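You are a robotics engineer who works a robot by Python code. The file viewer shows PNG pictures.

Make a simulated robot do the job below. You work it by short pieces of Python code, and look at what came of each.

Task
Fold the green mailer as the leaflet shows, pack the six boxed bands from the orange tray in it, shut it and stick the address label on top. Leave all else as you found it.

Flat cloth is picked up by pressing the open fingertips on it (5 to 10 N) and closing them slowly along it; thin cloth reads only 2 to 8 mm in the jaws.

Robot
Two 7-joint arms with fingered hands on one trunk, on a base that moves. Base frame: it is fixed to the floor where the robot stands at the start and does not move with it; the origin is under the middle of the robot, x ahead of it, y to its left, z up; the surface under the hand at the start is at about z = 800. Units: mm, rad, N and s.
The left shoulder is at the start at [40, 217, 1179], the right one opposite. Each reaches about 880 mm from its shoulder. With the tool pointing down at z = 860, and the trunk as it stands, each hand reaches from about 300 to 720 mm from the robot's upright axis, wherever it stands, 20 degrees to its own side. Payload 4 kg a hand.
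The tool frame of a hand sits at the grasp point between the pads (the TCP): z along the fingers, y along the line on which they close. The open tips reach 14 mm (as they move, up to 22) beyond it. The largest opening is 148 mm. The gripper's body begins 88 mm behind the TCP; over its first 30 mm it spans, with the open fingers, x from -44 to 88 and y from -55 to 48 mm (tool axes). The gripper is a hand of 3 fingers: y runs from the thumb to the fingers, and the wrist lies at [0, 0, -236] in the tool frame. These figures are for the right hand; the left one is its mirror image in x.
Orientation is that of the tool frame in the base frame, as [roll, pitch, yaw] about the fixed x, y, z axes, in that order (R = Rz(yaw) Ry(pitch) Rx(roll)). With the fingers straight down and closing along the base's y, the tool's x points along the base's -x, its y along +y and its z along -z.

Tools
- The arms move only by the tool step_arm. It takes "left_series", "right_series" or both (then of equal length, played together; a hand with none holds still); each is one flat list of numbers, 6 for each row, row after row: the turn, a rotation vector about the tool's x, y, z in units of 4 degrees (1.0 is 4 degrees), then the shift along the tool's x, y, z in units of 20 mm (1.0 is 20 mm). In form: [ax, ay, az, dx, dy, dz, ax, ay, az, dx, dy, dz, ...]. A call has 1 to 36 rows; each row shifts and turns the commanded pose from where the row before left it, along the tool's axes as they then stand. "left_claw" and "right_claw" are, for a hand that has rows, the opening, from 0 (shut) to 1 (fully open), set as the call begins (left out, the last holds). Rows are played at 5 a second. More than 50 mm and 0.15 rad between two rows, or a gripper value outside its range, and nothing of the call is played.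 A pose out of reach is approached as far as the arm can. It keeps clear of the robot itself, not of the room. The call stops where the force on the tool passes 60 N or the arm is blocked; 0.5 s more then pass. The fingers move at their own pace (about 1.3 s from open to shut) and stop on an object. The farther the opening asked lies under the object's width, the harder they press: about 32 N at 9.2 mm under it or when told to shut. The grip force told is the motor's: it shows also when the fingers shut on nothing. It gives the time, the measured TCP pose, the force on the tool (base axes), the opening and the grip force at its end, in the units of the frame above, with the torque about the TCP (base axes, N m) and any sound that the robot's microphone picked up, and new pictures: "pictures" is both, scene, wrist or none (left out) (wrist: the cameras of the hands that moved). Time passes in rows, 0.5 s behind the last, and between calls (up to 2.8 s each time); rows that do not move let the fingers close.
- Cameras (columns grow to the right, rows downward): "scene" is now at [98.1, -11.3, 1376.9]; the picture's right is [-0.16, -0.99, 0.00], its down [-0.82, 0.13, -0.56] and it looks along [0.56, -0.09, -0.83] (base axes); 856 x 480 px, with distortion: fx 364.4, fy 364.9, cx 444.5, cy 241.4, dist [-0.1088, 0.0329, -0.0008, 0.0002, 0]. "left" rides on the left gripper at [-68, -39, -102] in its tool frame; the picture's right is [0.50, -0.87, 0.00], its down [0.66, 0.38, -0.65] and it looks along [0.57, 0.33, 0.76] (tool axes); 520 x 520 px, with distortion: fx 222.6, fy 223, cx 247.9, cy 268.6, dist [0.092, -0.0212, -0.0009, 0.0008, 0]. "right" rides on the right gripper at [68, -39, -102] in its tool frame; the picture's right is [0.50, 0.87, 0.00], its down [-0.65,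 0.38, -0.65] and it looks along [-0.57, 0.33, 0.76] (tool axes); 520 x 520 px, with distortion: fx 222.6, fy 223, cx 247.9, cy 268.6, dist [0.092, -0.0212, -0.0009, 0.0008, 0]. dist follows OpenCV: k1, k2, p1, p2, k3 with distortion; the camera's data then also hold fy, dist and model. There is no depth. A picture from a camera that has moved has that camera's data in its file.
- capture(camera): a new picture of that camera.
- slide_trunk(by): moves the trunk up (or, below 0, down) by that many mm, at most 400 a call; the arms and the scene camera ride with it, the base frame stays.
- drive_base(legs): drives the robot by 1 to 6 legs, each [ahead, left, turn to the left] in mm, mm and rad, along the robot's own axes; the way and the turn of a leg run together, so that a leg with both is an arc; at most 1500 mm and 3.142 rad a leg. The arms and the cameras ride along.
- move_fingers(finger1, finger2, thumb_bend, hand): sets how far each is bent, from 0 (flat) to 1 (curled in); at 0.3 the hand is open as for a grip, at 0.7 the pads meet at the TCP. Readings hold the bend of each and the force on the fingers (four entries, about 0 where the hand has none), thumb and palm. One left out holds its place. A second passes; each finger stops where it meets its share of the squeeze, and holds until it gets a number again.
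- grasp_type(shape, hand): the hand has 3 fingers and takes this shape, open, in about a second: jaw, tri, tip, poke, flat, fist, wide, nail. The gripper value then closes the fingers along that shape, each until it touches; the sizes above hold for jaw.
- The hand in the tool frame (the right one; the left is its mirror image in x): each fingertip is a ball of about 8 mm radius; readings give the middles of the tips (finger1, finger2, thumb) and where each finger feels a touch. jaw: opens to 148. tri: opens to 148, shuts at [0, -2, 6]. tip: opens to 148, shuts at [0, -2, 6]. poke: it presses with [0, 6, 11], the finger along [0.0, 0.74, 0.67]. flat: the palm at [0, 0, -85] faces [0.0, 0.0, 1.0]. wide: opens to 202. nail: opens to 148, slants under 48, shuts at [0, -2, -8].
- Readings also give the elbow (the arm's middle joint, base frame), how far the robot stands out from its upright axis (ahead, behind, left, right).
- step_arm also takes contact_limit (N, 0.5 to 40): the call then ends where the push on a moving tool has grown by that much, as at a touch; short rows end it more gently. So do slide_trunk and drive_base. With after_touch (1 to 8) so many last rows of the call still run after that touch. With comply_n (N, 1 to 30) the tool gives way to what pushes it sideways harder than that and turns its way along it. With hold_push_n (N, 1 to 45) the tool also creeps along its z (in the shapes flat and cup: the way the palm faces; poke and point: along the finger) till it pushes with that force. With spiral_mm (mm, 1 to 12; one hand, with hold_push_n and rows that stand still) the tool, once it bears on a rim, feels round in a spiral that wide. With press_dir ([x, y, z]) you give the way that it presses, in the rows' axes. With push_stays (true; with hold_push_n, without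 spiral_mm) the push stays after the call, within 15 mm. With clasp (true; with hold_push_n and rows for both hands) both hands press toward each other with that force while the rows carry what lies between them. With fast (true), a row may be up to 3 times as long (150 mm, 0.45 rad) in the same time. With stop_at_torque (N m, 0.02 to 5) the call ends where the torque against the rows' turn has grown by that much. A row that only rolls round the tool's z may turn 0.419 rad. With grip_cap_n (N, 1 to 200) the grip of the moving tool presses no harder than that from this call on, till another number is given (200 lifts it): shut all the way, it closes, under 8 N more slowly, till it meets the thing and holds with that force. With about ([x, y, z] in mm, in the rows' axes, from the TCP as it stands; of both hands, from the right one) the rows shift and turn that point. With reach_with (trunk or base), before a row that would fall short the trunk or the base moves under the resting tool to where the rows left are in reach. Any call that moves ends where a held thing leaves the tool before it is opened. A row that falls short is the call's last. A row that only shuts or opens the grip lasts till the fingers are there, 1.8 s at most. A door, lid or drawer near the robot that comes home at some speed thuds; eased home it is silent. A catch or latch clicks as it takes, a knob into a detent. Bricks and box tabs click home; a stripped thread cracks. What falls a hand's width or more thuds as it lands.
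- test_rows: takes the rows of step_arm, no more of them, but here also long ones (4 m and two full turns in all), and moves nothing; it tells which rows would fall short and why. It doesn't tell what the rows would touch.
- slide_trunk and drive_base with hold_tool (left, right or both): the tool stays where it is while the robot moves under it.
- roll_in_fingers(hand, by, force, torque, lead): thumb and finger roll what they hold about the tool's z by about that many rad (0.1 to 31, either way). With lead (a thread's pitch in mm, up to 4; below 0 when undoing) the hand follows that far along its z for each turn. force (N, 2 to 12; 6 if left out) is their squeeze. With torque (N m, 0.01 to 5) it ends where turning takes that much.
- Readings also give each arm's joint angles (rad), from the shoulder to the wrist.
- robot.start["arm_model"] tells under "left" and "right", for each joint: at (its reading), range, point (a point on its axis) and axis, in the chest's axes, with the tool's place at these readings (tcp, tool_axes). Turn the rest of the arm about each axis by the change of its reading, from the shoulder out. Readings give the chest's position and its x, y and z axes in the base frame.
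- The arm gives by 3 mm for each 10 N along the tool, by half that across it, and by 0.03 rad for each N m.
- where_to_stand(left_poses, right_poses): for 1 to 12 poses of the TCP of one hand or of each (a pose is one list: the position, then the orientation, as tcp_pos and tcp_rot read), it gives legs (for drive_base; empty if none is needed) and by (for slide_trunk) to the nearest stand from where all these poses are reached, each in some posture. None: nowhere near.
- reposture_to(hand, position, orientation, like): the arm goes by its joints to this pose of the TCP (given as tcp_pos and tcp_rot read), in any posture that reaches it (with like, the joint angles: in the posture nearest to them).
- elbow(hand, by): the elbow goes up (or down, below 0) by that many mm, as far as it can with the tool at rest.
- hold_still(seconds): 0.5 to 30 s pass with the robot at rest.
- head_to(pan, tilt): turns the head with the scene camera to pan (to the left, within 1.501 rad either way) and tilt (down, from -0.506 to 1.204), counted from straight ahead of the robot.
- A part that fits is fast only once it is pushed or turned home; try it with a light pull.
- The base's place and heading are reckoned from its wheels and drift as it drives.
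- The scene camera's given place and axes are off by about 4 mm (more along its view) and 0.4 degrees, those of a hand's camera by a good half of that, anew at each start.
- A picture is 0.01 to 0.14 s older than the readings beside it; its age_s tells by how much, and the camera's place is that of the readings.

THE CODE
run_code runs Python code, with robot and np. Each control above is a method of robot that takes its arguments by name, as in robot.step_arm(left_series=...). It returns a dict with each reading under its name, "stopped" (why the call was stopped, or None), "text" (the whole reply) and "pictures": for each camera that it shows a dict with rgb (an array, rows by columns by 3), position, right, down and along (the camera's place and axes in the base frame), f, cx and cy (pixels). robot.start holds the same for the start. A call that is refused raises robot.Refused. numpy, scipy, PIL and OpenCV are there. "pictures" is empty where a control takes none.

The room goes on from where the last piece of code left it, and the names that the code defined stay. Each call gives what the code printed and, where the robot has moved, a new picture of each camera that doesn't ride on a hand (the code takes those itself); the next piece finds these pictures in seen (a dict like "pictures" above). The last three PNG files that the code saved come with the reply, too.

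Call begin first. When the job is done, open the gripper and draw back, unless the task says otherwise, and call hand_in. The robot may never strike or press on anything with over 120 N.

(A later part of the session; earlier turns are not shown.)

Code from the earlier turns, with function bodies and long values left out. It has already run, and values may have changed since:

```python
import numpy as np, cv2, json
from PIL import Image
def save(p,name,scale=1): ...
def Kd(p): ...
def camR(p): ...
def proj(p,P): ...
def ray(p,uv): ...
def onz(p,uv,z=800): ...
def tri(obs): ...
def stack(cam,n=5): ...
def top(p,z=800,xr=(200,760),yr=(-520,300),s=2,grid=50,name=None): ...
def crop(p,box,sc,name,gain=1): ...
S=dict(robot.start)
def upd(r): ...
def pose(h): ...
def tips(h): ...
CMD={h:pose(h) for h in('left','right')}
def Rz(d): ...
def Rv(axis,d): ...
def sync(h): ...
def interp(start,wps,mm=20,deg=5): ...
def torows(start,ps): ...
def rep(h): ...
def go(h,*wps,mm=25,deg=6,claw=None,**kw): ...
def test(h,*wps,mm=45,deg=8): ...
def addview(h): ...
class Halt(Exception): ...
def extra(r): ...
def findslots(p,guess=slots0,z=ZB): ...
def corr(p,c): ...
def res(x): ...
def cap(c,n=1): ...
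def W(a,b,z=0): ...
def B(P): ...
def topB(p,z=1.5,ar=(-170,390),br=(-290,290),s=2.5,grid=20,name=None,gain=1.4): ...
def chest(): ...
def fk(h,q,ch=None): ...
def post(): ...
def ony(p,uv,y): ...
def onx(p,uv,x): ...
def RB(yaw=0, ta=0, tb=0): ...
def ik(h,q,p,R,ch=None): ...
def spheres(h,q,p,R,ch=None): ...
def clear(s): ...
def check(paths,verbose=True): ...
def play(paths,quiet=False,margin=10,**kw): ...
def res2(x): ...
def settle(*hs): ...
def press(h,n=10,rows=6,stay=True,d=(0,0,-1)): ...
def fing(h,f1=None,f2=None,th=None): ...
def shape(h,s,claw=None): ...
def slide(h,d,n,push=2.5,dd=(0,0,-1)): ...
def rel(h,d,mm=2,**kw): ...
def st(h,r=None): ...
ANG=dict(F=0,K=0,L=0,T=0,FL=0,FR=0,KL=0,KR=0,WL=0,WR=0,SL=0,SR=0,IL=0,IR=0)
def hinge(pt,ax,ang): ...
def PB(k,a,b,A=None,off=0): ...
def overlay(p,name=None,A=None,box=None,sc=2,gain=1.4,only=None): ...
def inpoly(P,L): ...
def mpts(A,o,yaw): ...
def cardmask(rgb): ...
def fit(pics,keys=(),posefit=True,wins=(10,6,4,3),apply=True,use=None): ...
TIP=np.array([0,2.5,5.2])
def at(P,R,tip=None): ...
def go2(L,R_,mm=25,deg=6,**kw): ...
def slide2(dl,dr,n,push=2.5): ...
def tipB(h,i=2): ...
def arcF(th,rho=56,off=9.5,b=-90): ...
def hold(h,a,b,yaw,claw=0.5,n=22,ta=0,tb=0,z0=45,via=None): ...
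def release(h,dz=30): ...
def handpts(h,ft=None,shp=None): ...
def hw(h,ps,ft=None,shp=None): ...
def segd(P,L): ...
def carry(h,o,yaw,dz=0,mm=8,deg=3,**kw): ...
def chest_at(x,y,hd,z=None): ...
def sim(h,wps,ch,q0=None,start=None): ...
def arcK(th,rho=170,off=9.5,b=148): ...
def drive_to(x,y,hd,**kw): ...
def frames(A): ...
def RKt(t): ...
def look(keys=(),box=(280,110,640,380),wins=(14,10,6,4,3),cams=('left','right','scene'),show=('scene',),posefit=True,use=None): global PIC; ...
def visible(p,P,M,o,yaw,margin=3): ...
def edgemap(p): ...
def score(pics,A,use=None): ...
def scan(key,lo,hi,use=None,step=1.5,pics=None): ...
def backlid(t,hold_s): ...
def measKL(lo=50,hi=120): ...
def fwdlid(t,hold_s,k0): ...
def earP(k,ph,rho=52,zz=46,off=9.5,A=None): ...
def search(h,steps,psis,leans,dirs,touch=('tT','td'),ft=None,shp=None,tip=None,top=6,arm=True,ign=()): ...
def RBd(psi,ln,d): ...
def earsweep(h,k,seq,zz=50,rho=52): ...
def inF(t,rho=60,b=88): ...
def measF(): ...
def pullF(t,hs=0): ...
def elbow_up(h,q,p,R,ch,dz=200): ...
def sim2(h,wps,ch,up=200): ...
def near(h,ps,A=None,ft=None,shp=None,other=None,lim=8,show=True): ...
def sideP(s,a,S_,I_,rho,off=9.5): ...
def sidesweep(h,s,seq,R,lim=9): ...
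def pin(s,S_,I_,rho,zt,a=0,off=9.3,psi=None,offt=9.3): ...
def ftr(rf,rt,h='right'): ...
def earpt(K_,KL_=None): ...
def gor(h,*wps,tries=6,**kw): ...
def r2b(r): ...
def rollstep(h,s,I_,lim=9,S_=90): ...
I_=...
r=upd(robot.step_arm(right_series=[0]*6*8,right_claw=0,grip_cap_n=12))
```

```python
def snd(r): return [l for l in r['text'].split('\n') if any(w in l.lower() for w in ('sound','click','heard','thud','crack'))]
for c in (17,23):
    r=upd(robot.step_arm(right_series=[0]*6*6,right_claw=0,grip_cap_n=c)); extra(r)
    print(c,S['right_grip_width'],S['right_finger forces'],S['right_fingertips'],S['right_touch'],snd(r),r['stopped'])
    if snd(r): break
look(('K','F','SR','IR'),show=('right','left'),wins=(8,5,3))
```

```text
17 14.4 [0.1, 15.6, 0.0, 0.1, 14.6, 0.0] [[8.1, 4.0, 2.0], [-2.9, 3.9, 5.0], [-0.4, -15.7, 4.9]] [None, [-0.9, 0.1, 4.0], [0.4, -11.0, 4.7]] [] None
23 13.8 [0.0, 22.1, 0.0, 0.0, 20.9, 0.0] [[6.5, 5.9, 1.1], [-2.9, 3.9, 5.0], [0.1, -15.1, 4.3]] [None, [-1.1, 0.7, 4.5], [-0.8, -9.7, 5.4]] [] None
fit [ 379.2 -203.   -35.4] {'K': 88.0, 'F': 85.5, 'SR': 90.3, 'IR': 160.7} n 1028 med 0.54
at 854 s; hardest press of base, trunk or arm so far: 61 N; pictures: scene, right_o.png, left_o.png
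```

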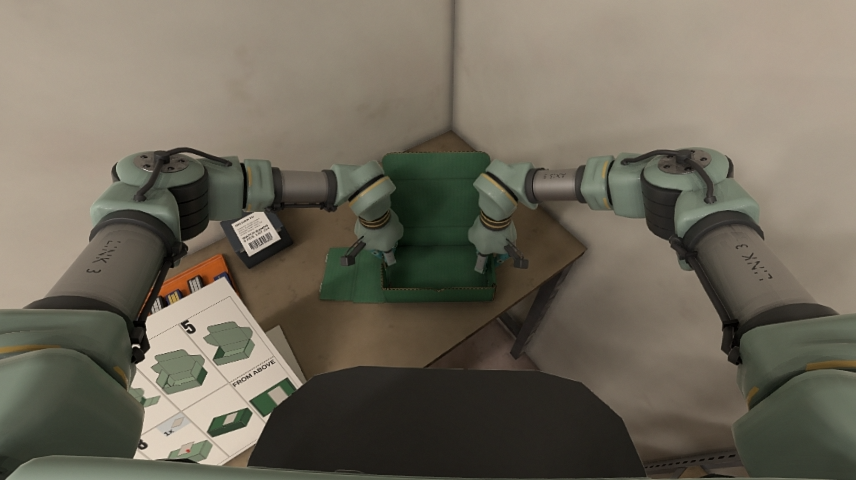

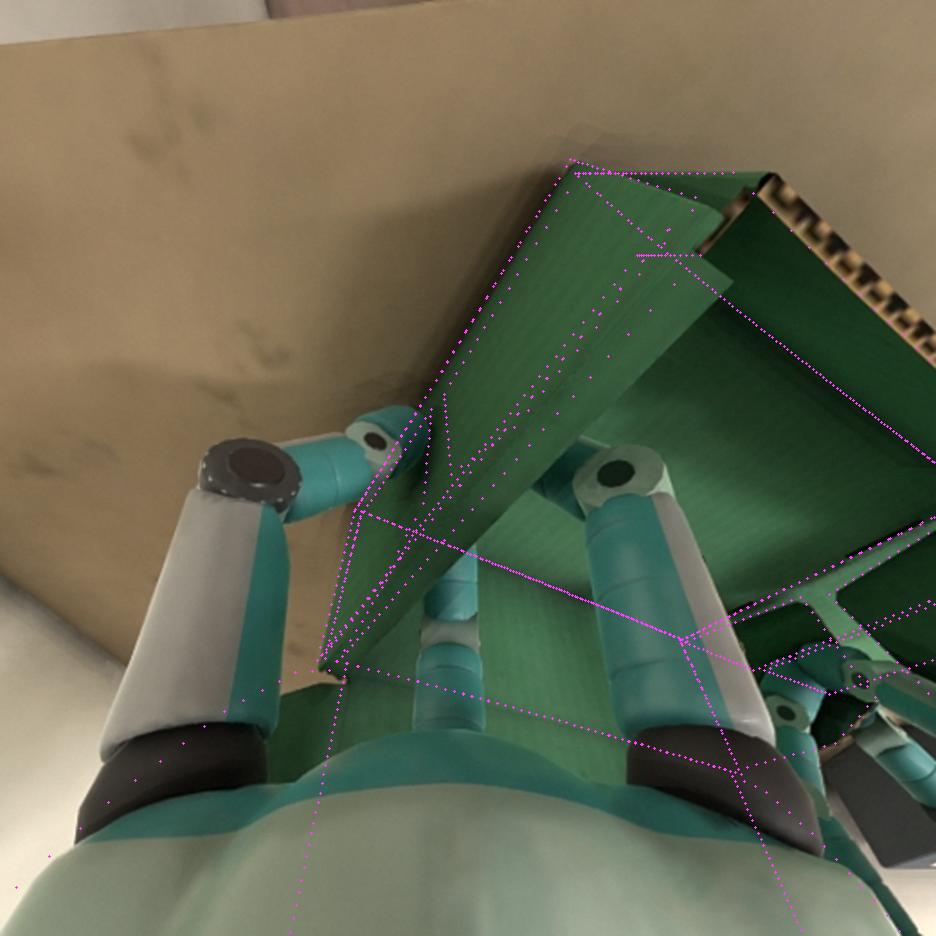

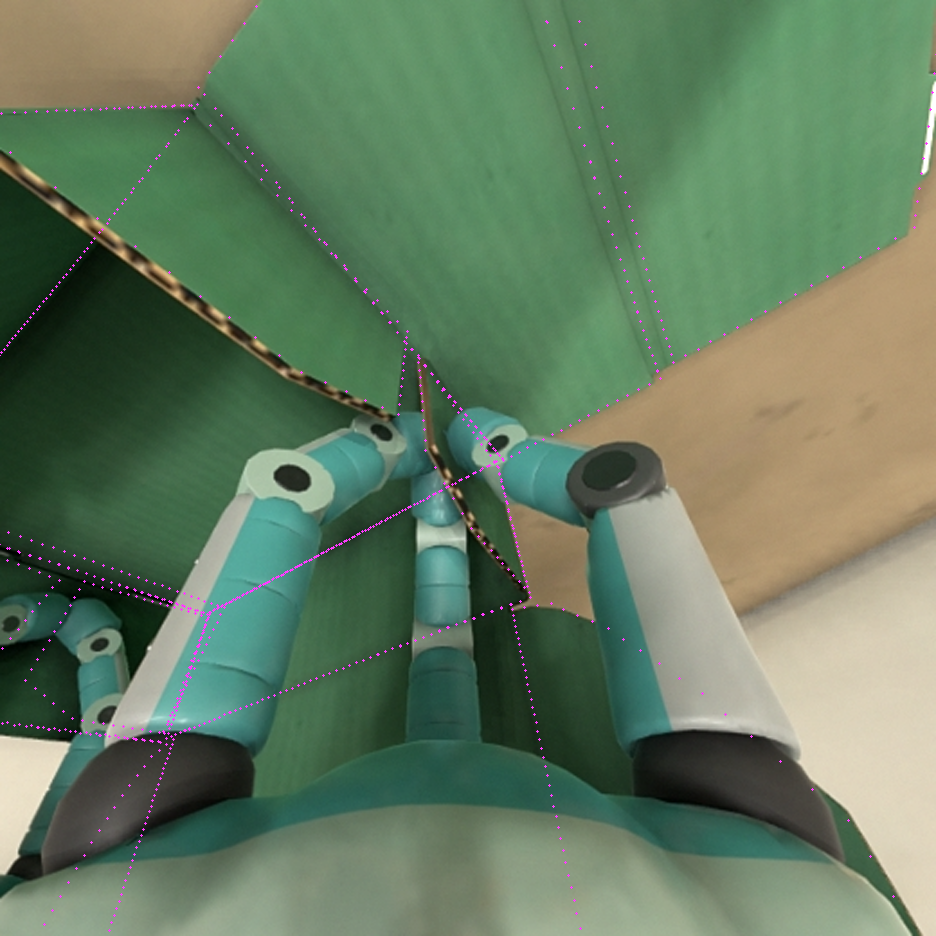

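```python
p=cap('left',3)
im=np.clip(p['rgb']*3.0,0,255).astype(np.uint8)
Image.fromarray(cv2.resize(im[270:440,0:170],None,fx=6,fy=6,interpolation=cv2.INTER_CUBIC)).save('l.png')
print(proj(p,np.array([W(a,b,2) for a in (-39,0,39) for b in (-109.5,-103)])).round(1))
```

```text
[[ -7.4 297.7]
 [ -3.9 294.7]
 [ 45.8 315.6]
 [ 49.4 313.1]
 [ 87.5 329.6]
 [ 91.1 327.5]]
at 854 s; hardest press of base, trunk or arm so far: 61 N; pictures: l.png
```

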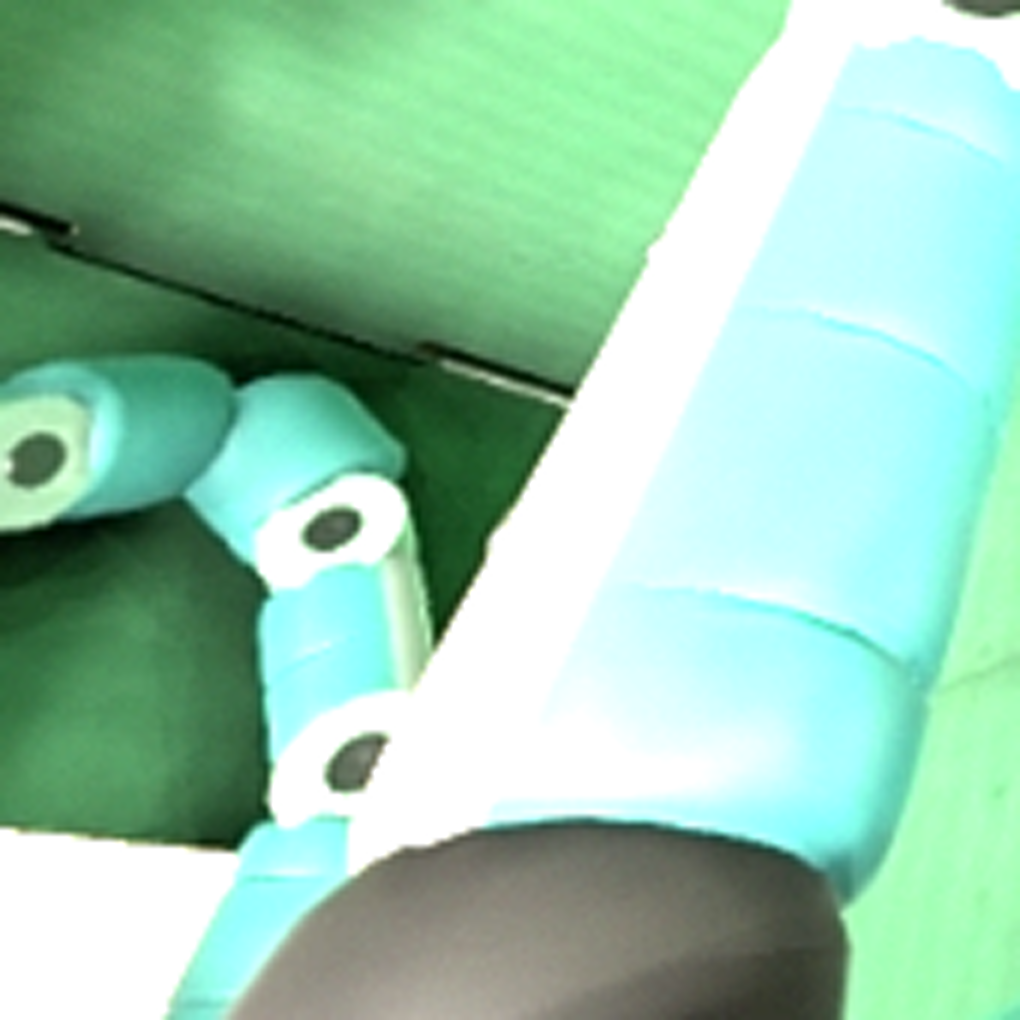

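```python
for i in range(3):
    r=gor('right',CMD['right'][0]+[0,0,-2],mm=1,quiet=True); print(S['right_ft_force'],S['right_finger forces'],S['right_grip_width'],S['right_tcp_pos'],snd(r))
    if snd(r) or S['right_ft_force'][2]>14: break
p=cap('left',3)
im=np.clip(p['rgb']*3.0,0,255).astype(np.uint8)
Image.fromarray(cv2.resize(im[270:440,0:170],None,fx=6,fy=6,interpolation=cv2.INTER_CUBIC)).save('l.png')
p=cap('right',3)
im=np.clip(p['rgb']*1.8,0,255).astype(np.uint8)
Image.fromarray(cv2.resize(im[60:400,160:500],None,fx=3,fy=3,interpolation=cv2.INTER_CUBIC)).save('r.png')
```

```text
[-0.9, -0.3, 0.1] [0.0, 22.1, 0.0, 0.1, 20.8, 0.0] 13.8 [319.8, -291.7, 835.7] []
[-1.1, -1.5, 0.8] [0.0, 22.2, 0.0, 0.1, 21.3, 0.1] 13.8 [320.4, -290.3, 832.2] []
[-1.4, -1.9, 4.6] [0.0, 22.8, 0.0, 0.0, 22.6, 0.1] 14.3 [320.4, -290.4, 831.9] []
at 855 s; hardest press of base, trunk or arm so far: 61 N; pictures: scene, l.png, r.png
```

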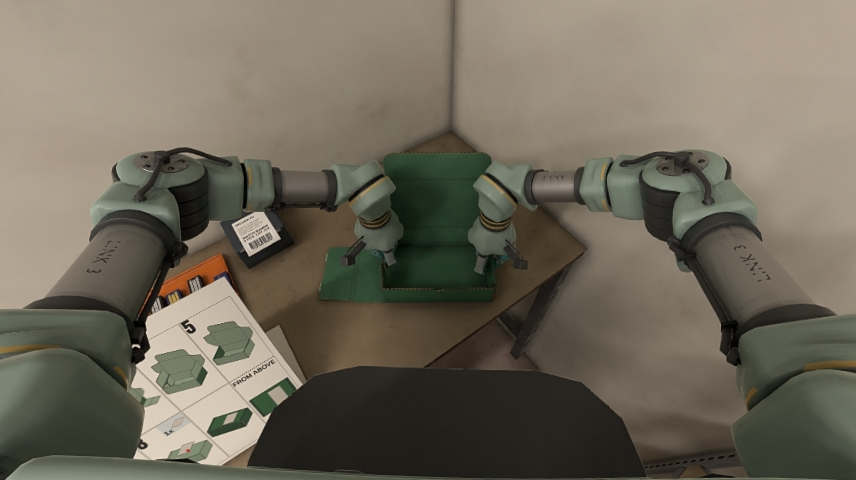

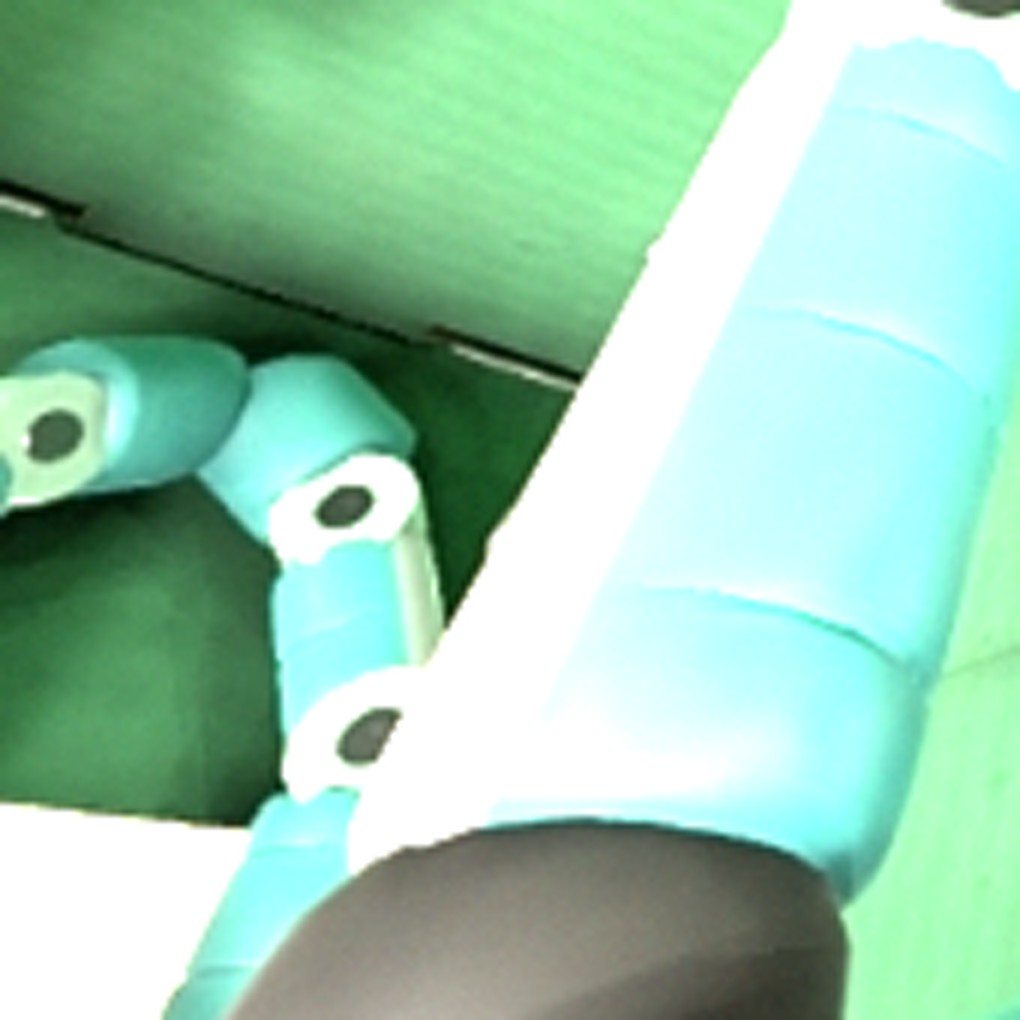

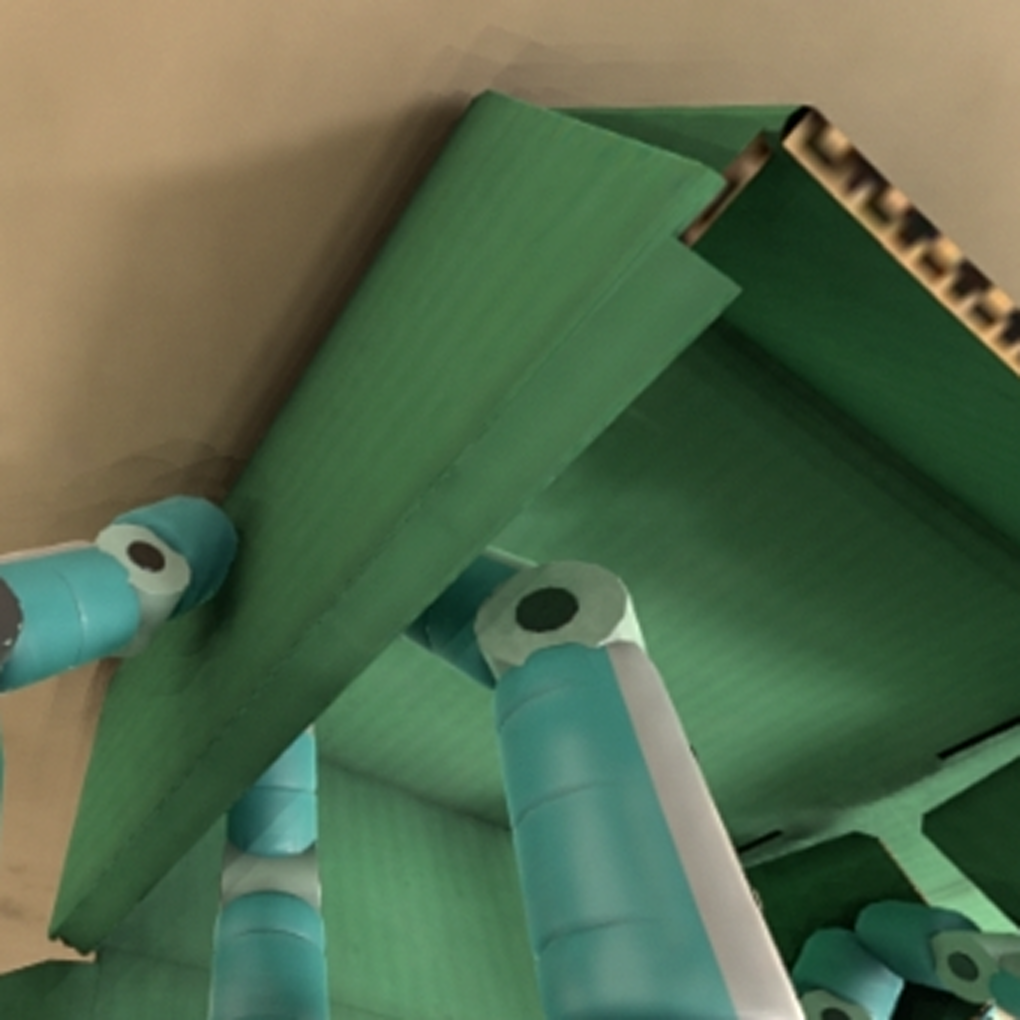

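```python
r=upd(robot.step_arm(right_series=[0]*6*6,right_claw=0.22)); extra(r)
print(S['right_grip_width'],S['right_finger forces'],S['right_fingertips'],S['right_ft_force'])
r=upd(robot.hold_still(seconds=1)); extra(r);print(S['right_finger forces'])
p=cap('left',3)
im=np.clip(p['rgb']*3.0,0,255).astype(np.uint8)
Image.fromarray(cv2.resize(im[270:440,0:170],None,fx=6,fy=6,interpolation=cv2.INTER_CUBIC)).save('l.png')
p=cap('right',3)
im=np.clip(p['rgb']*1.8,0,255).astype(np.uint8)
Image.fromarray(cv2.resize(im[60:400,160:500],None,fx=3,fy=3,interpolation=cv2.INTER_CUBIC)).save('r.png')
```

```text
33.8 [0.1, 0.9, 0.1, 0.1, 0.0, 0.1] [[21.7, 12.8, 6.6], [-21.2, 11.2, 5.9], [-0.2, -24.8, 6.5]] [1.2, 0.8, 0.4]
[0.0, 1.1, 0.1, 0.1, 0.0, 0.1]
at 860 s; hardest press of base, trunk or arm so far: 61 N; pictures: scene, l.png, r.png
```

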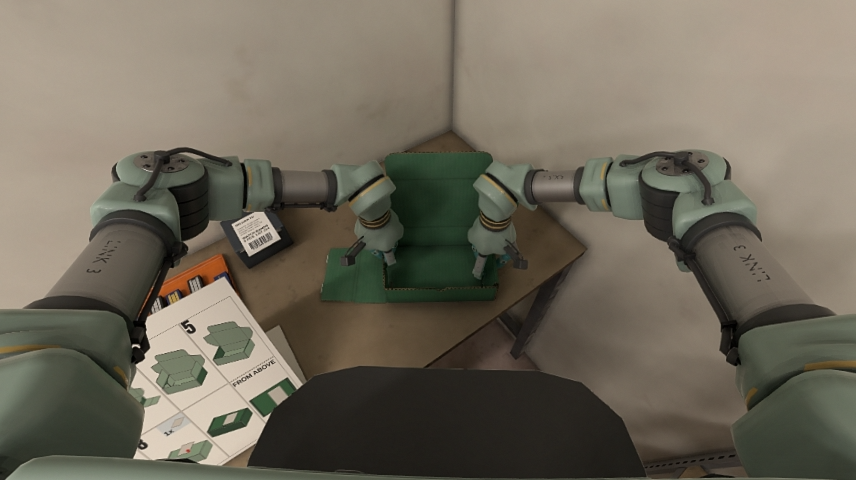

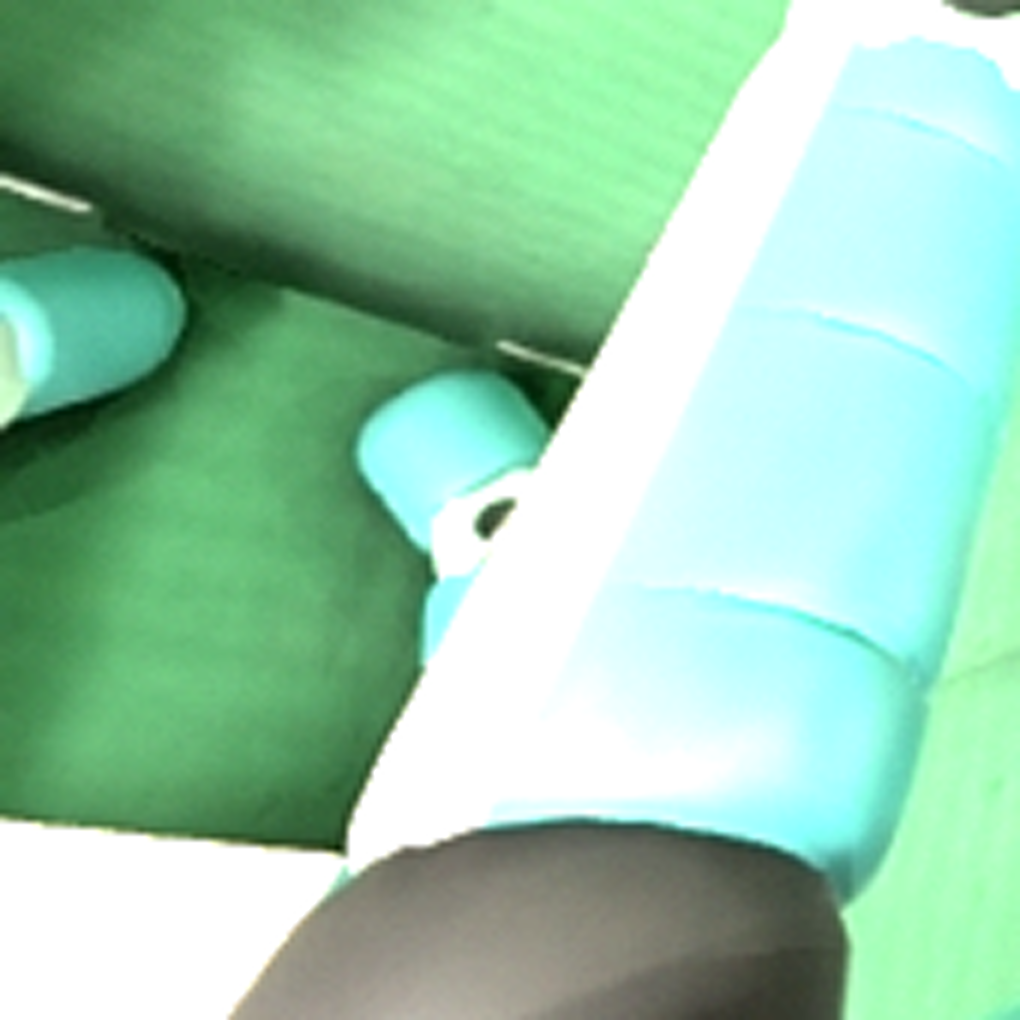

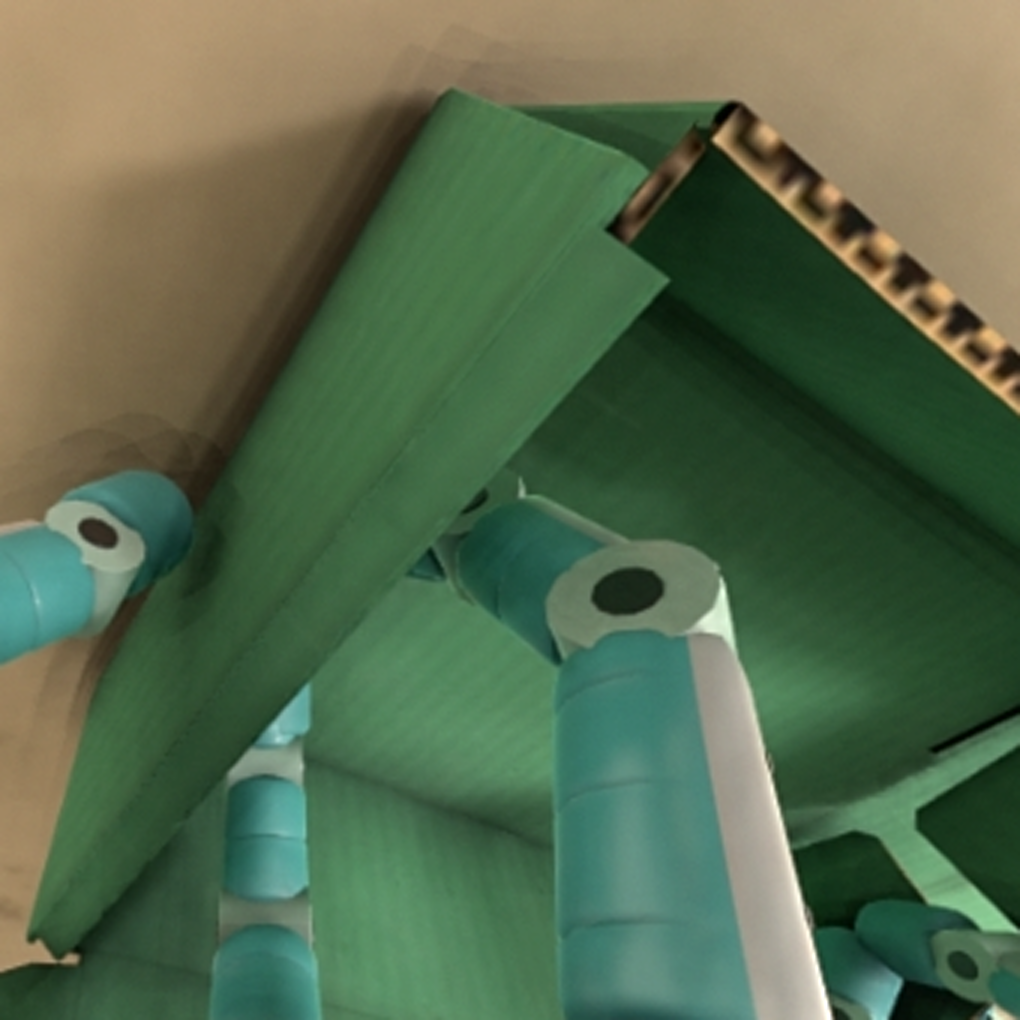

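```python
ANG.update(IR=165,SR=90)
fit([cap('left',1),cap('right',1),cap('scene',2)],keys=['K','F','SR'],wins=(6,4,3))
PFr=[[15.9,9.2,-31.6],[-16.3,10.2,-32.5],[0.1,0.9,5.1]]; PFl=[[-15.9,9.2,-31.6],[16.3,10.2,-32.5],[0.1,0.9,5.1]]
print(TIP)
A={'IR':180,'SR':90}
for lr in (15,25):
  psR=at(W(0,-109.5,83),RB(0,0,-lr)); oth=hw('right',psR,PFr,'poke')
  print('right',lr,end=' '); near('right',psR,A,PFr,'poke',other=hw('left',(W(0,200,300),RB())),lim=15)
  for ll in (25,35,45):
    for z in (18,):
        psL=at(W(0,-101,z),RB(180,0,ll)); print(' left',ll,z,end=' '); near('left',psL,A,PFl,'poke',other=oth,lim=20)
        print('   ',sim('left',[psL],chest(),q0=S['left_joint angles'])[0])
```

```text
fit [ 378.6 -206.3  -34.6] {'K': 88.3, 'F': 85.1, 'SR': 91.9} n 1084 med 0.57
[0.  2.5 5.2]
right 15 {'tT-MR': 0, 'tT-IR': 0, 'tT-SR': 1, 'td-SR': 2, 'td-MR': 2, 'td-IR': 4, '2p-L': 12, '2p-WR': 13, 'tm-SR': 14, 'tm-MR': 14}
 left 25 18 {'1p-MR': -5, '2p-MR': -5, '2m-MR': -5, '1m-MR': -5, '1p-IR': -5, '2p-IR': -5, '2m-IR': -5, '1m-IR': -5, '1p-OTHER': -3, '2p-OTHER': -3, '1m-FR': -2, '2m-KR': -2, '1p-FR': -1, '2d-IR': -1, '1d-IR': -1, '2p-KR': 0, '1p-SR': 0, '2p-SR': 0, 'body-OTHER': 0, '2m-SR': 1, '1m-SR': 1, 'tT-IR': 1, '1d-FR': 2, '2d-KR': 2, 'tT-KR': 4, 'tT-FR': 5, '2d-SR': 5, '1d-SR': 5, 'td-IR': 6, 'tT-base': 7, 'tT-SR': 7, 'td-base': 9, 'td-KR': 9, '1T-IR': 9, '2T-IR': 9, 'tT-table': 9, '2p-L': 10, 'td-FR': 10, '2p-WR': 10, '2p-K': 11, 'td-table': 11, '1T-FR': 12, '2T-KR': 12, 'td-SR': 12, 'tm-base': 13, 'cam-F': 14, '2m-K': 15, '2m-L': 15, '2m-WR': 15, '1T-SR': 15, '2T-SR': 15, '2d-MR': 15, 'tm-table': 15, '1T-OTHER': 15, '2T-OTHER': 15, 'body-T': 16, '2T-MR': 16, '1d-MR': 16, '1p-F': 17, '1T-MR': 17, '2d-OTHER': 17, '1d-OTHER': 17, 'body-L': 19, '2m-OTHER': 20, '1m-OTHER':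 20}
    {'leaf': (49, 5), 'ik': (50, 7)}
 left 35 18 {'cam-F': -1, 'tT-IR': 1, '2m-IR': 1, '1m-IR': 1, '1m-FR': 4, 'tT-KR': 4, '2m-KR': 4, '1p-MR': 4, '1p-IR': 4, 'tT-FR': 5, '2p-MR': 5, '2m-MR': 5, '1m-MR': 5, '2d-IR': 5, '2p-IR': 5, '1d-IR': 5, 'td-IR': 6, 'tT-base': 7, 'tT-SR': 7, '2m-SR': 7, '1m-SR': 7, 'td-base': 8, '1p-FR': 8, '1d-FR': 8, '2d-KR': 8, 'tm-base': 9, '2p-KR': 9, 'td-KR': 9, 'tT-table': 9, '1p-OTHER': 9, '2p-OTHER': 9, '2p-L': 10, 'td-FR': 10, '1p-SR': 10, '2p-SR': 10, 'td-table': 10, '2p-K': 11, '2d-SR': 11, '1d-SR': 11, 'tm-table': 11, 'td-SR': 12, '2p-WR': 13, '2m-K': 15, '2m-L': 15, '1T-IR': 15, '2T-IR': 15, '1p-F': 16, 'body-L': 16, 'body-T': 16, '2m-WR': 17, 'body-OTHER': 17, '1T-FR': 18, '2T-KR': 18, '2d-MR': 18, '1d-MR': 19}
    {'leaf': (21, 6), 'table': (61, 7), 'ik': (50, 7)}
 left 45 18 {'cam-F': -12, 'tT-IR': 0, 'tT-KR': 4, 'tm-base': 5, 'tT-FR': 5, 'td-base': 6, 'tT-SR': 6, 'td-IR': 6, '2m-IR': 6, '1m-IR': 6, 'tT-base': 7, 'tm-table': 7, 'td-table': 8, '1m-FR': 9, 'td-KR': 9, '2m-KR': 9, 'tT-table': 9, '2p-K': 10, '2p-L': 10, 'td-FR': 10, '2d-IR': 10, '1d-IR': 10, 'td-SR': 12, '2m-SR': 12, '1m-SR': 12, '1d-FR': 13, '2d-KR': 13, '1p-MR': 14, '2m-MR': 14, '1m-MR': 14, '2p-MR': 14, '1p-IR': 14, '2p-IR': 14, '2m-K': 15, 'body-L': 15, '2m-L': 15, 'tp-base': 16, '1p-F': 16, '2d-SR': 16, '1d-SR': 16, '1p-FR': 18, '2p-KR': 18, 'tp-table': 18, '2p-WR': 19, '1p-OTHER': 20, '2p-OTHER': 20}
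    {'leaf': (-5, 6), 'table': (46, 7), 'ik': (50, 7)}
right 25 {'tT-MR': 0, 'tT-IR': 0, 'tT-SR': 1, 'td-SR': 1, 'td-MR': 1, 'td-IR': 3, '2p-L': 12, '2p-WR': 12, 'tm-SR': 12, 'tm-MR': 12}
 left 25 18 {'1p-MR': -5, '2p-MR': -5, '2m-MR': -5, '1m-MR': -5, '1p-IR': -5, '2p-IR': -5, '2m-IR': -5, '1m-IR': -5, '1m-FR': -2, '2m-KR': -2, '1p-FR': -1, '2d-IR': -1, '1d-IR': -1, '2p-KR': 0, '1p-SR': 0, '2p-SR': 0, '2m-SR': 1, '1m-SR': 1, 'tT-IR': 1, '1p-OTHER': 1, '2p-OTHER': 1, '1d-FR': 2, '2d-KR': 2, 'tT-KR': 4, 'tT-FR': 5, '2d-SR': 5, '1d-SR': 5, 'td-IR': 6, 'body-OTHER': 6, 'tT-base': 7, 'tT-SR': 7, 'td-base': 9, 'td-KR': 9, '1T-IR': 9, '2T-IR': 9, 'tT-table': 9, '2p-L': 10, 'td-FR': 10, '2p-WR': 10, '2p-K': 11, 'td-table': 11, '1T-FR': 12, '2T-KR': 12, 'td-SR': 12, 'tm-base': 13, 'cam-F': 14, '2m-K': 15, '2m-L': 15, '2m-WR': 15, '1T-SR': 15, '2T-SR': 15, '2d-MR': 15, 'tm-table': 15, '1T-OTHER': 15, '2T-OTHER': 15, 'body-T': 16, '2T-MR': 16, '1d-MR': 16, '2d-OTHER': 16, '1p-F': 17, '1T-MR': 17, '1d-OTHER': 17, 'body-L': 19}
    {'leaf': (49, 5), 'ik': (50, 7)}
 left 35 18 {'cam-F': -1, 'tT-IR': 1, '2m-IR': 1, '1m-IR': 1, '1m-FR': 4, 'tT-KR': 4, '2m-KR': 4, '1p-MR': 4, '1p-IR': 4, 'tT-FR': 5, '2p-MR': 5, '2m-MR': 5, '1m-MR': 5, '2d-IR': 5, '2p-IR': 5, '1d-IR': 5, 'td-IR': 6, 'tT-base': 7, 'tT-SR': 7, '2m-SR': 7, '1m-SR': 7, 'td-base': 8, '1p-FR': 8, '1d-FR': 8, '2d-KR': 8, 'tm-base': 9, '2p-KR': 9, 'td-KR': 9, 'tT-table': 9, '2p-L': 10, 'td-FR': 10, '1p-SR': 10, '2p-SR': 10, 'td-table': 10, '2p-K': 11, '2d-SR': 11, '1d-SR': 11, 'tm-table': 11, 'td-SR': 12, '2p-WR': 13, '1p-OTHER': 13, '2p-OTHER': 13, '2m-K': 15, '2m-L': 15, '1T-IR': 15, '2T-IR': 15, '1p-F': 16, 'body-L': 16, 'body-T': 16, '2m-WR': 17, '1T-FR': 18, '2T-KR': 18, '2d-MR': 18, '1d-MR': 19, '2T-OTHER': 20}
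    {'leaf': (21, 6), 'table': (61, 7), 'ik': (50, 7)}
 left 45 18 {'cam-F': -12, 'tT-IR': 0, 'tT-KR': 4, 'tm-base': 5, 'tT-FR': 5, 'td-base': 6, 'tT-SR': 6, 'td-IR': 6, '2m-IR': 6, '1m-IR': 6, 'tT-base': 7, 'tm-table': 7, 'td-table': 8, '1m-FR': 9, 'td-KR': 9, '2m-KR': 9, 'tT-table': 9, '2p-K': 10, '2p-L': 10, 'td-FR': 10, '2d-IR': 10, '1d-IR': 10, 'td-SR': 12, '2m-SR': 12, '1m-SR': 12, '1d-FR': 13, '2d-KR': 13, '1p-MR': 14, '2m-MR': 14, '1m-MR': 14, '2p-MR': 14, '1p-IR': 14, '2p-IR': 14, '2m-K': 15, 'body-L': 15, '2m-L': 15, 'tp-base': 16, '1p-F': 16, '2d-SR': 16, '1d-SR': 16, '1p-FR': 18, '2p-KR': 18, 'tp-table': 18, '2p-WR': 19}
    {'leaf': (-5, 6), 'table': (46, 7), 'ik': (50, 7)}
at 860 s; hardest press of base, trunk or arm so far: 61 N; pictures: none, as the robot has not moved
```

```python
def ft3(r1,r2,rt,h):
    sx=1 if h=='right' else -1
    return [[.866*r1*sx,.5*r1,6],[-.866*r2*sx,.5*r2,6],[0,-rt,6]]
psR=at(W(0,-109.5,83),RB(0,0,-25)); oth=hw('right',psR,PFr,'poke')
for r2,ro in((58,22),(70,22),(80,22)):
  for ll in (10,18,24):
    f=ft3(ro,r2,ro,'left'); R=RB(120,0,ll)
    z=13+(r2+ro/2)*np.sin(np.radians(ll))
    psL=at(W(0,-100,z),R,f[1]); print(r2,ll,round(z),end=' '); near('left',psL,A,f,'jaw',other=oth,lim=5)
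    print('   ',sim('left',[psL],chest(),q0=S['left_joint angles'])[0])
```

```text
58 10 25 {'2p-OTHER': -12, '2m-OTHER': -9, '2T-IR': 0, '2m-IR': 1, '2d-IR': 1, '2m-MR': 2, 'tT-base': 3, '1T-base': 3, '2p-MR': 3, '2p-IR': 3, '2T-KR': 4, '2d-KR': 4, '2T-FR': 5, 'tT-table': 5, '1T-table': 5}
    {'ik': (50, 6)}
58 18 34 {'2m-OTHER': -4, '2p-OTHER': -2, '2T-IR': 0, '2d-IR': 1, 'tT-base': 3, '1T-base': 3, '2T-KR': 4, '2m-IR': 4, 'tT-table': 5, '1T-table': 5}
    {'leaf': (66, 5), 'ik': (50, 7)}
58 24 41 {'2m-OTHER': -1, '2T-IR': 0, '2d-IR': 2, 'tT-base': 3, '1T-base': 3, '2T-KR': 4, 'tT-table': 5, '1T-table': 5}
    {'leaf': (49, 7), 'table': (68, 7), 'ik': (50, 7)}
70 10 27 {'2T-IR': 0, '2m-OTHER': 0, '2p-OTHER': 0, '2d-IR': 1, 'tT-base': 3, '1T-base': 3, '2T-KR': 4, '2m-IR': 4, '2T-FR': 5, 'tT-table': 5, '1T-table': 5}
    {'ik': (50, 6)}
70 18 38 {'2T-IR': 0, '2d-IR': 2, 'tT-base': 3, '1T-base': 3, '2m-OTHER': 3, '2T-KR': 4, 'tT-table': 5, '1T-table': 5}
    {'leaf': (63, 6), 'ik': (50, 7)}
70 24 46 {'2T-IR': 0, 'tT-base': 3, '1T-base': 3, '2d-IR': 3, '2m-OTHER': 3, '2T-KR': 4, 'tT-table': 5, '1T-table': 5}
    {'leaf': (46, 7), 'table': (68, 7), 'ik': (50, 7)}
80 10 29 {'2T-IR': 0, '2d-IR': 2, 'tT-base': 3, '1T-base': 3, '2T-KR': 4, 'tT-table': 5, '1T-table': 5}
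    {'ik': (50, 6)}
80 18 41 {'2T-IR': 0, 'tT-base': 3, '1T-base': 3, '2d-IR': 3, '2T-KR': 4, 'tT-table': 5, '1T-table': 5}
    {'leaf': (61, 6), 'ik': (50, 7)}
80 24 50 {'2T-IR': 0, 'tT-base': 3, '1T-base': 3, '2d-IR': 3, '2T-KR': 4, '2m-OTHER': 4, 'tT-table': 5, '1T-table': 5}
    {'leaf': (43, 7), 'table': (68, 7), 'ik': (50, 7)}
at 860 s; hardest press of base, trunk or arm so far: 61 N; pictures: none, as the robot has not moved
```

```python
gor('right',(W(0,-108,28),RB(0,0,0)),mm=3,quiet=True)
r=upd(robot.step_arm(right_series=[0]*6*8,right_claw=0,grip_cap_n=10)); extra(r); print(S['right_grip_width'],S['right_finger forces'],S['right_ft_force'])
r=upd(robot.step_arm(left_series=[0]*6*5,left_claw=.3)); extra(r)
sync('left'); gor('left',CMD['left'][0]+[0,0,55],mm=8,quiet=True)
RL=RB(135,0,0)
psv=(W(-10,22,24),RL)
near('left',psv,None,ftr(25,25,'left'),'jaw',lim=20)
gor('left',(W(-5,40,100),RL),claw=.2,deg=8,quiet=True); gor('left',(W(-10,22,60),RL),psv,mm=12,quiet=True); settle('left')
look(('K','F','KL','FL'),show=('scene','left'),wins=(8,5,3))
p=cap('left',3)
im=np.clip(p['rgb']*2.2,0,255).astype(np.uint8)
Image.fromarray(cv2.resize(im[260:460,100:380],None,fx=4.5,fy=4.5,interpolation=cv2.INTER_CUBIC)).save('l.png')
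```

```text
10.9 [7.3, 8.2, 0.1, 0.0, 9.8, 0.1] [0.1, 0.1, 0.2]
{'body-OTHER': 2, '1p-F': 7, 'tT-base': 8, '1T-base': 8, '2T-base': 8, 'tT-table': 10, '1T-table': 10, '2T-table': 10, '1m-F': 12, '2d-base': 13, 'td-base': 13, '1d-base': 13, '2d-table': 15, 'td-table': 15, '1d-table': 15}
fit [ 375.8 -208.8  -34.2] {'K': 88.3, 'F': 85.6, 'KL': 81.0, 'FL': 83.9} n 952 med 0.57
at 873 s; hardest press of base, trunk or arm so far: 61 N; pictures: scene, scene_o.png, left_o.png, l.png
```

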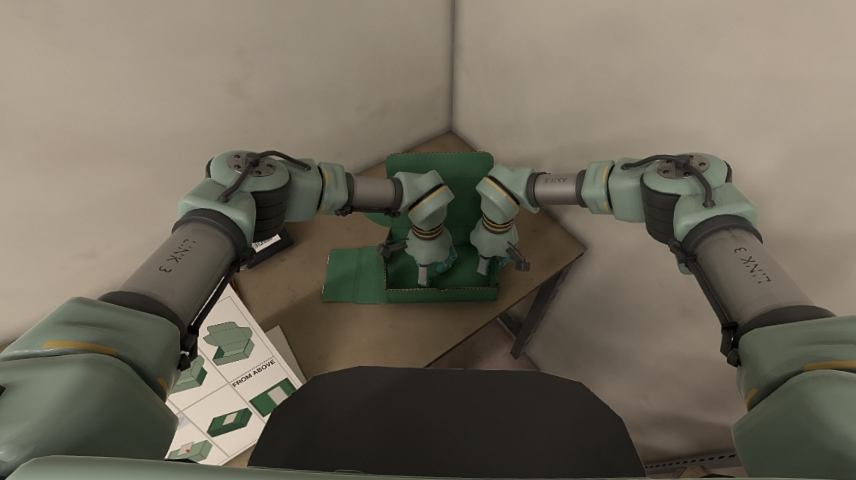

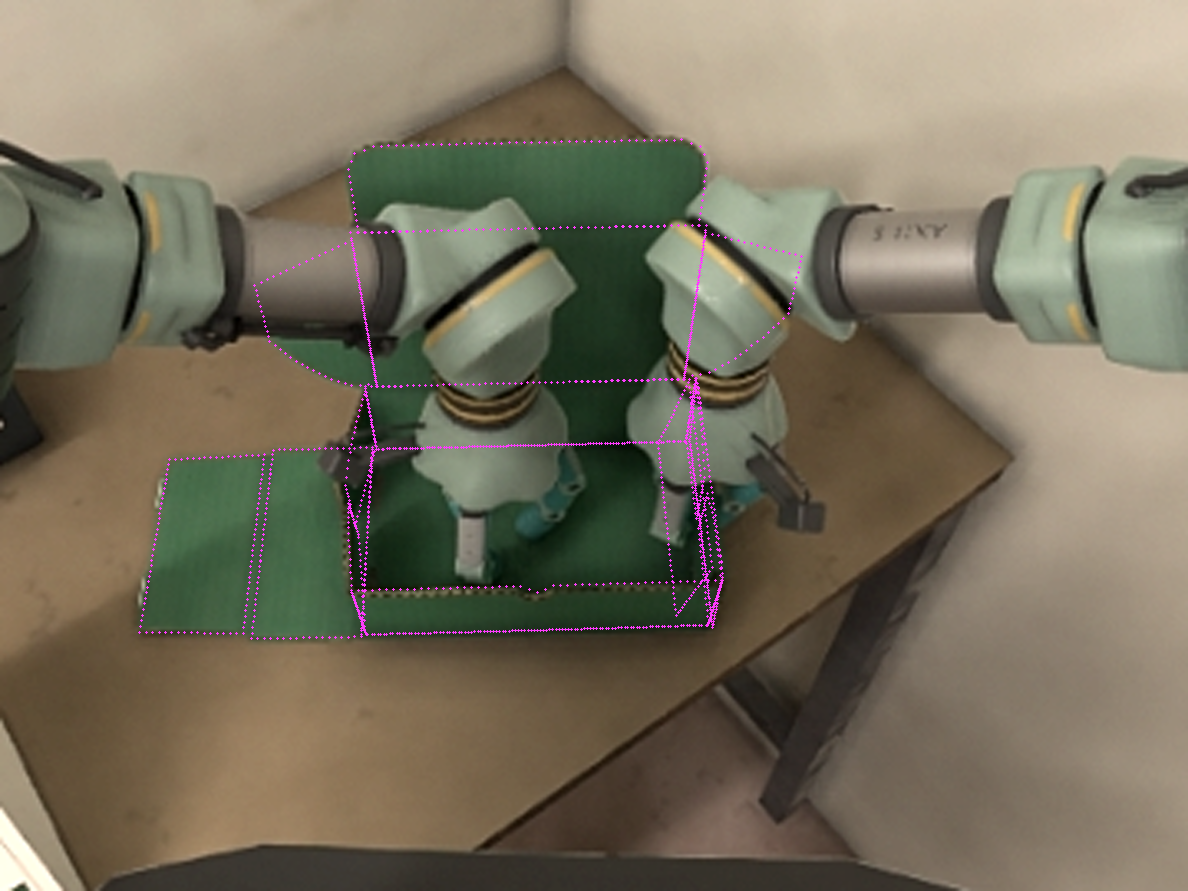

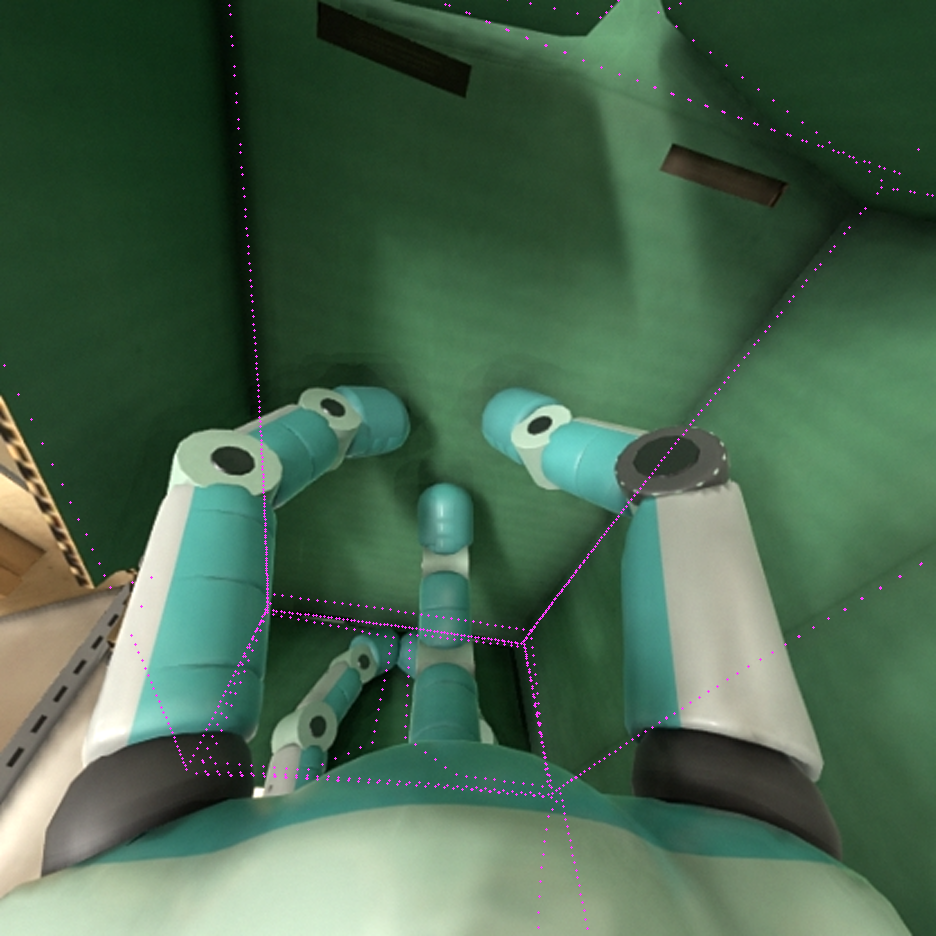

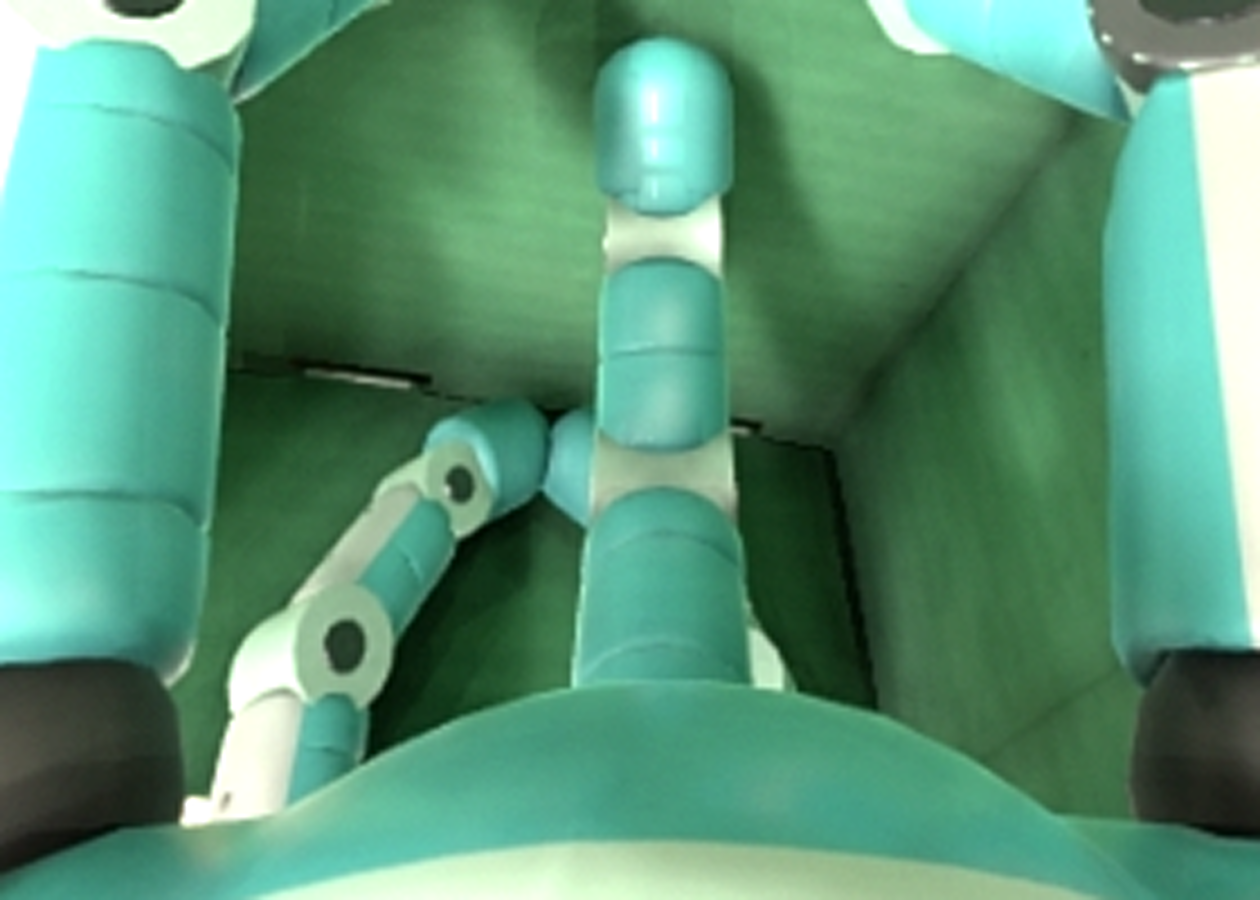

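```python
q=PIC['left']
for u in [(318,2),(318,37),(465,97),(472,66),(672,144),(660,168),(778,207),(788,185)]:
    print(B(onz(q,(u[0]/1.8,u[1]/1.8),802)).round(1),end=' ')
print()
for u in [(290,360),(432,375),(303,371),(412,385),(240,368),(470,397)]:
    print(B(onz(p,(100+u[0]/4.5-.4,260+u[1]/4.5-.4),802)).round(1),end=' ')
print(B(np.array(tips('right'))).round(1))
Image.fromarray(cv2.resize(im[325:365,145:215],None,fx=14,fy=14,interpolation=cv2.INTER_CUBIC)).save('l1.png')
r=upd(robot.step_arm(right_series=[0]*6*6,right_claw=0.17)); extra(r)
print(S['right_grip_width'],S['right_finger forces'],S['right_fingertips'],S['right_ft_force'])
p=cap('left',3)
im2=np.clip(p['rgb']*2.2,0,255).astype(np.uint8)
Image.fromarray(cv2.resize(im2[325:365,145:215],None,fx=14,fy=14,interpolation=cv2.INTER_CUBIC)).save('l2.png')
```

```text
[[-57.6 109.2   2. ]] [[-57.5 104.8   2. ]] [[-26.7 104.5   2. ]] [[-26.6 109.1   2. ]] [[ 20.9 108.5   2. ]] [[ 20.9 104.3   2. ]] [[ 52.9 104.    2. ]] [[ 51.8 108.    2. ]] 
[[ -59.6 -112.4    2. ]] [[ -29.1 -111.4    2. ]] [[ -56.8 -116.3    2. ]] [[ -33.  -116.6    2. ]] [[ -70. -118.    2.]] [[ -19.7 -118.6    2. ]] [[  -6.2 -101.2   23.7]
 [   7.2 -100.5   22.7]
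 [   0.4 -121.3   22.7]]
21.0 [1.0, 0.4, 0.0, 0.0, 1.0, 0.0] [[11.8, 7.4, 4.1], [-10.7, 6.5, 3.3], [0.6, -18.0, 5.4]] [0.3, 0.0, 0.9]
at 876 s; hardest press of base, trunk or arm so far: 61 N; pictures: scene, l1.png, l2.png
```

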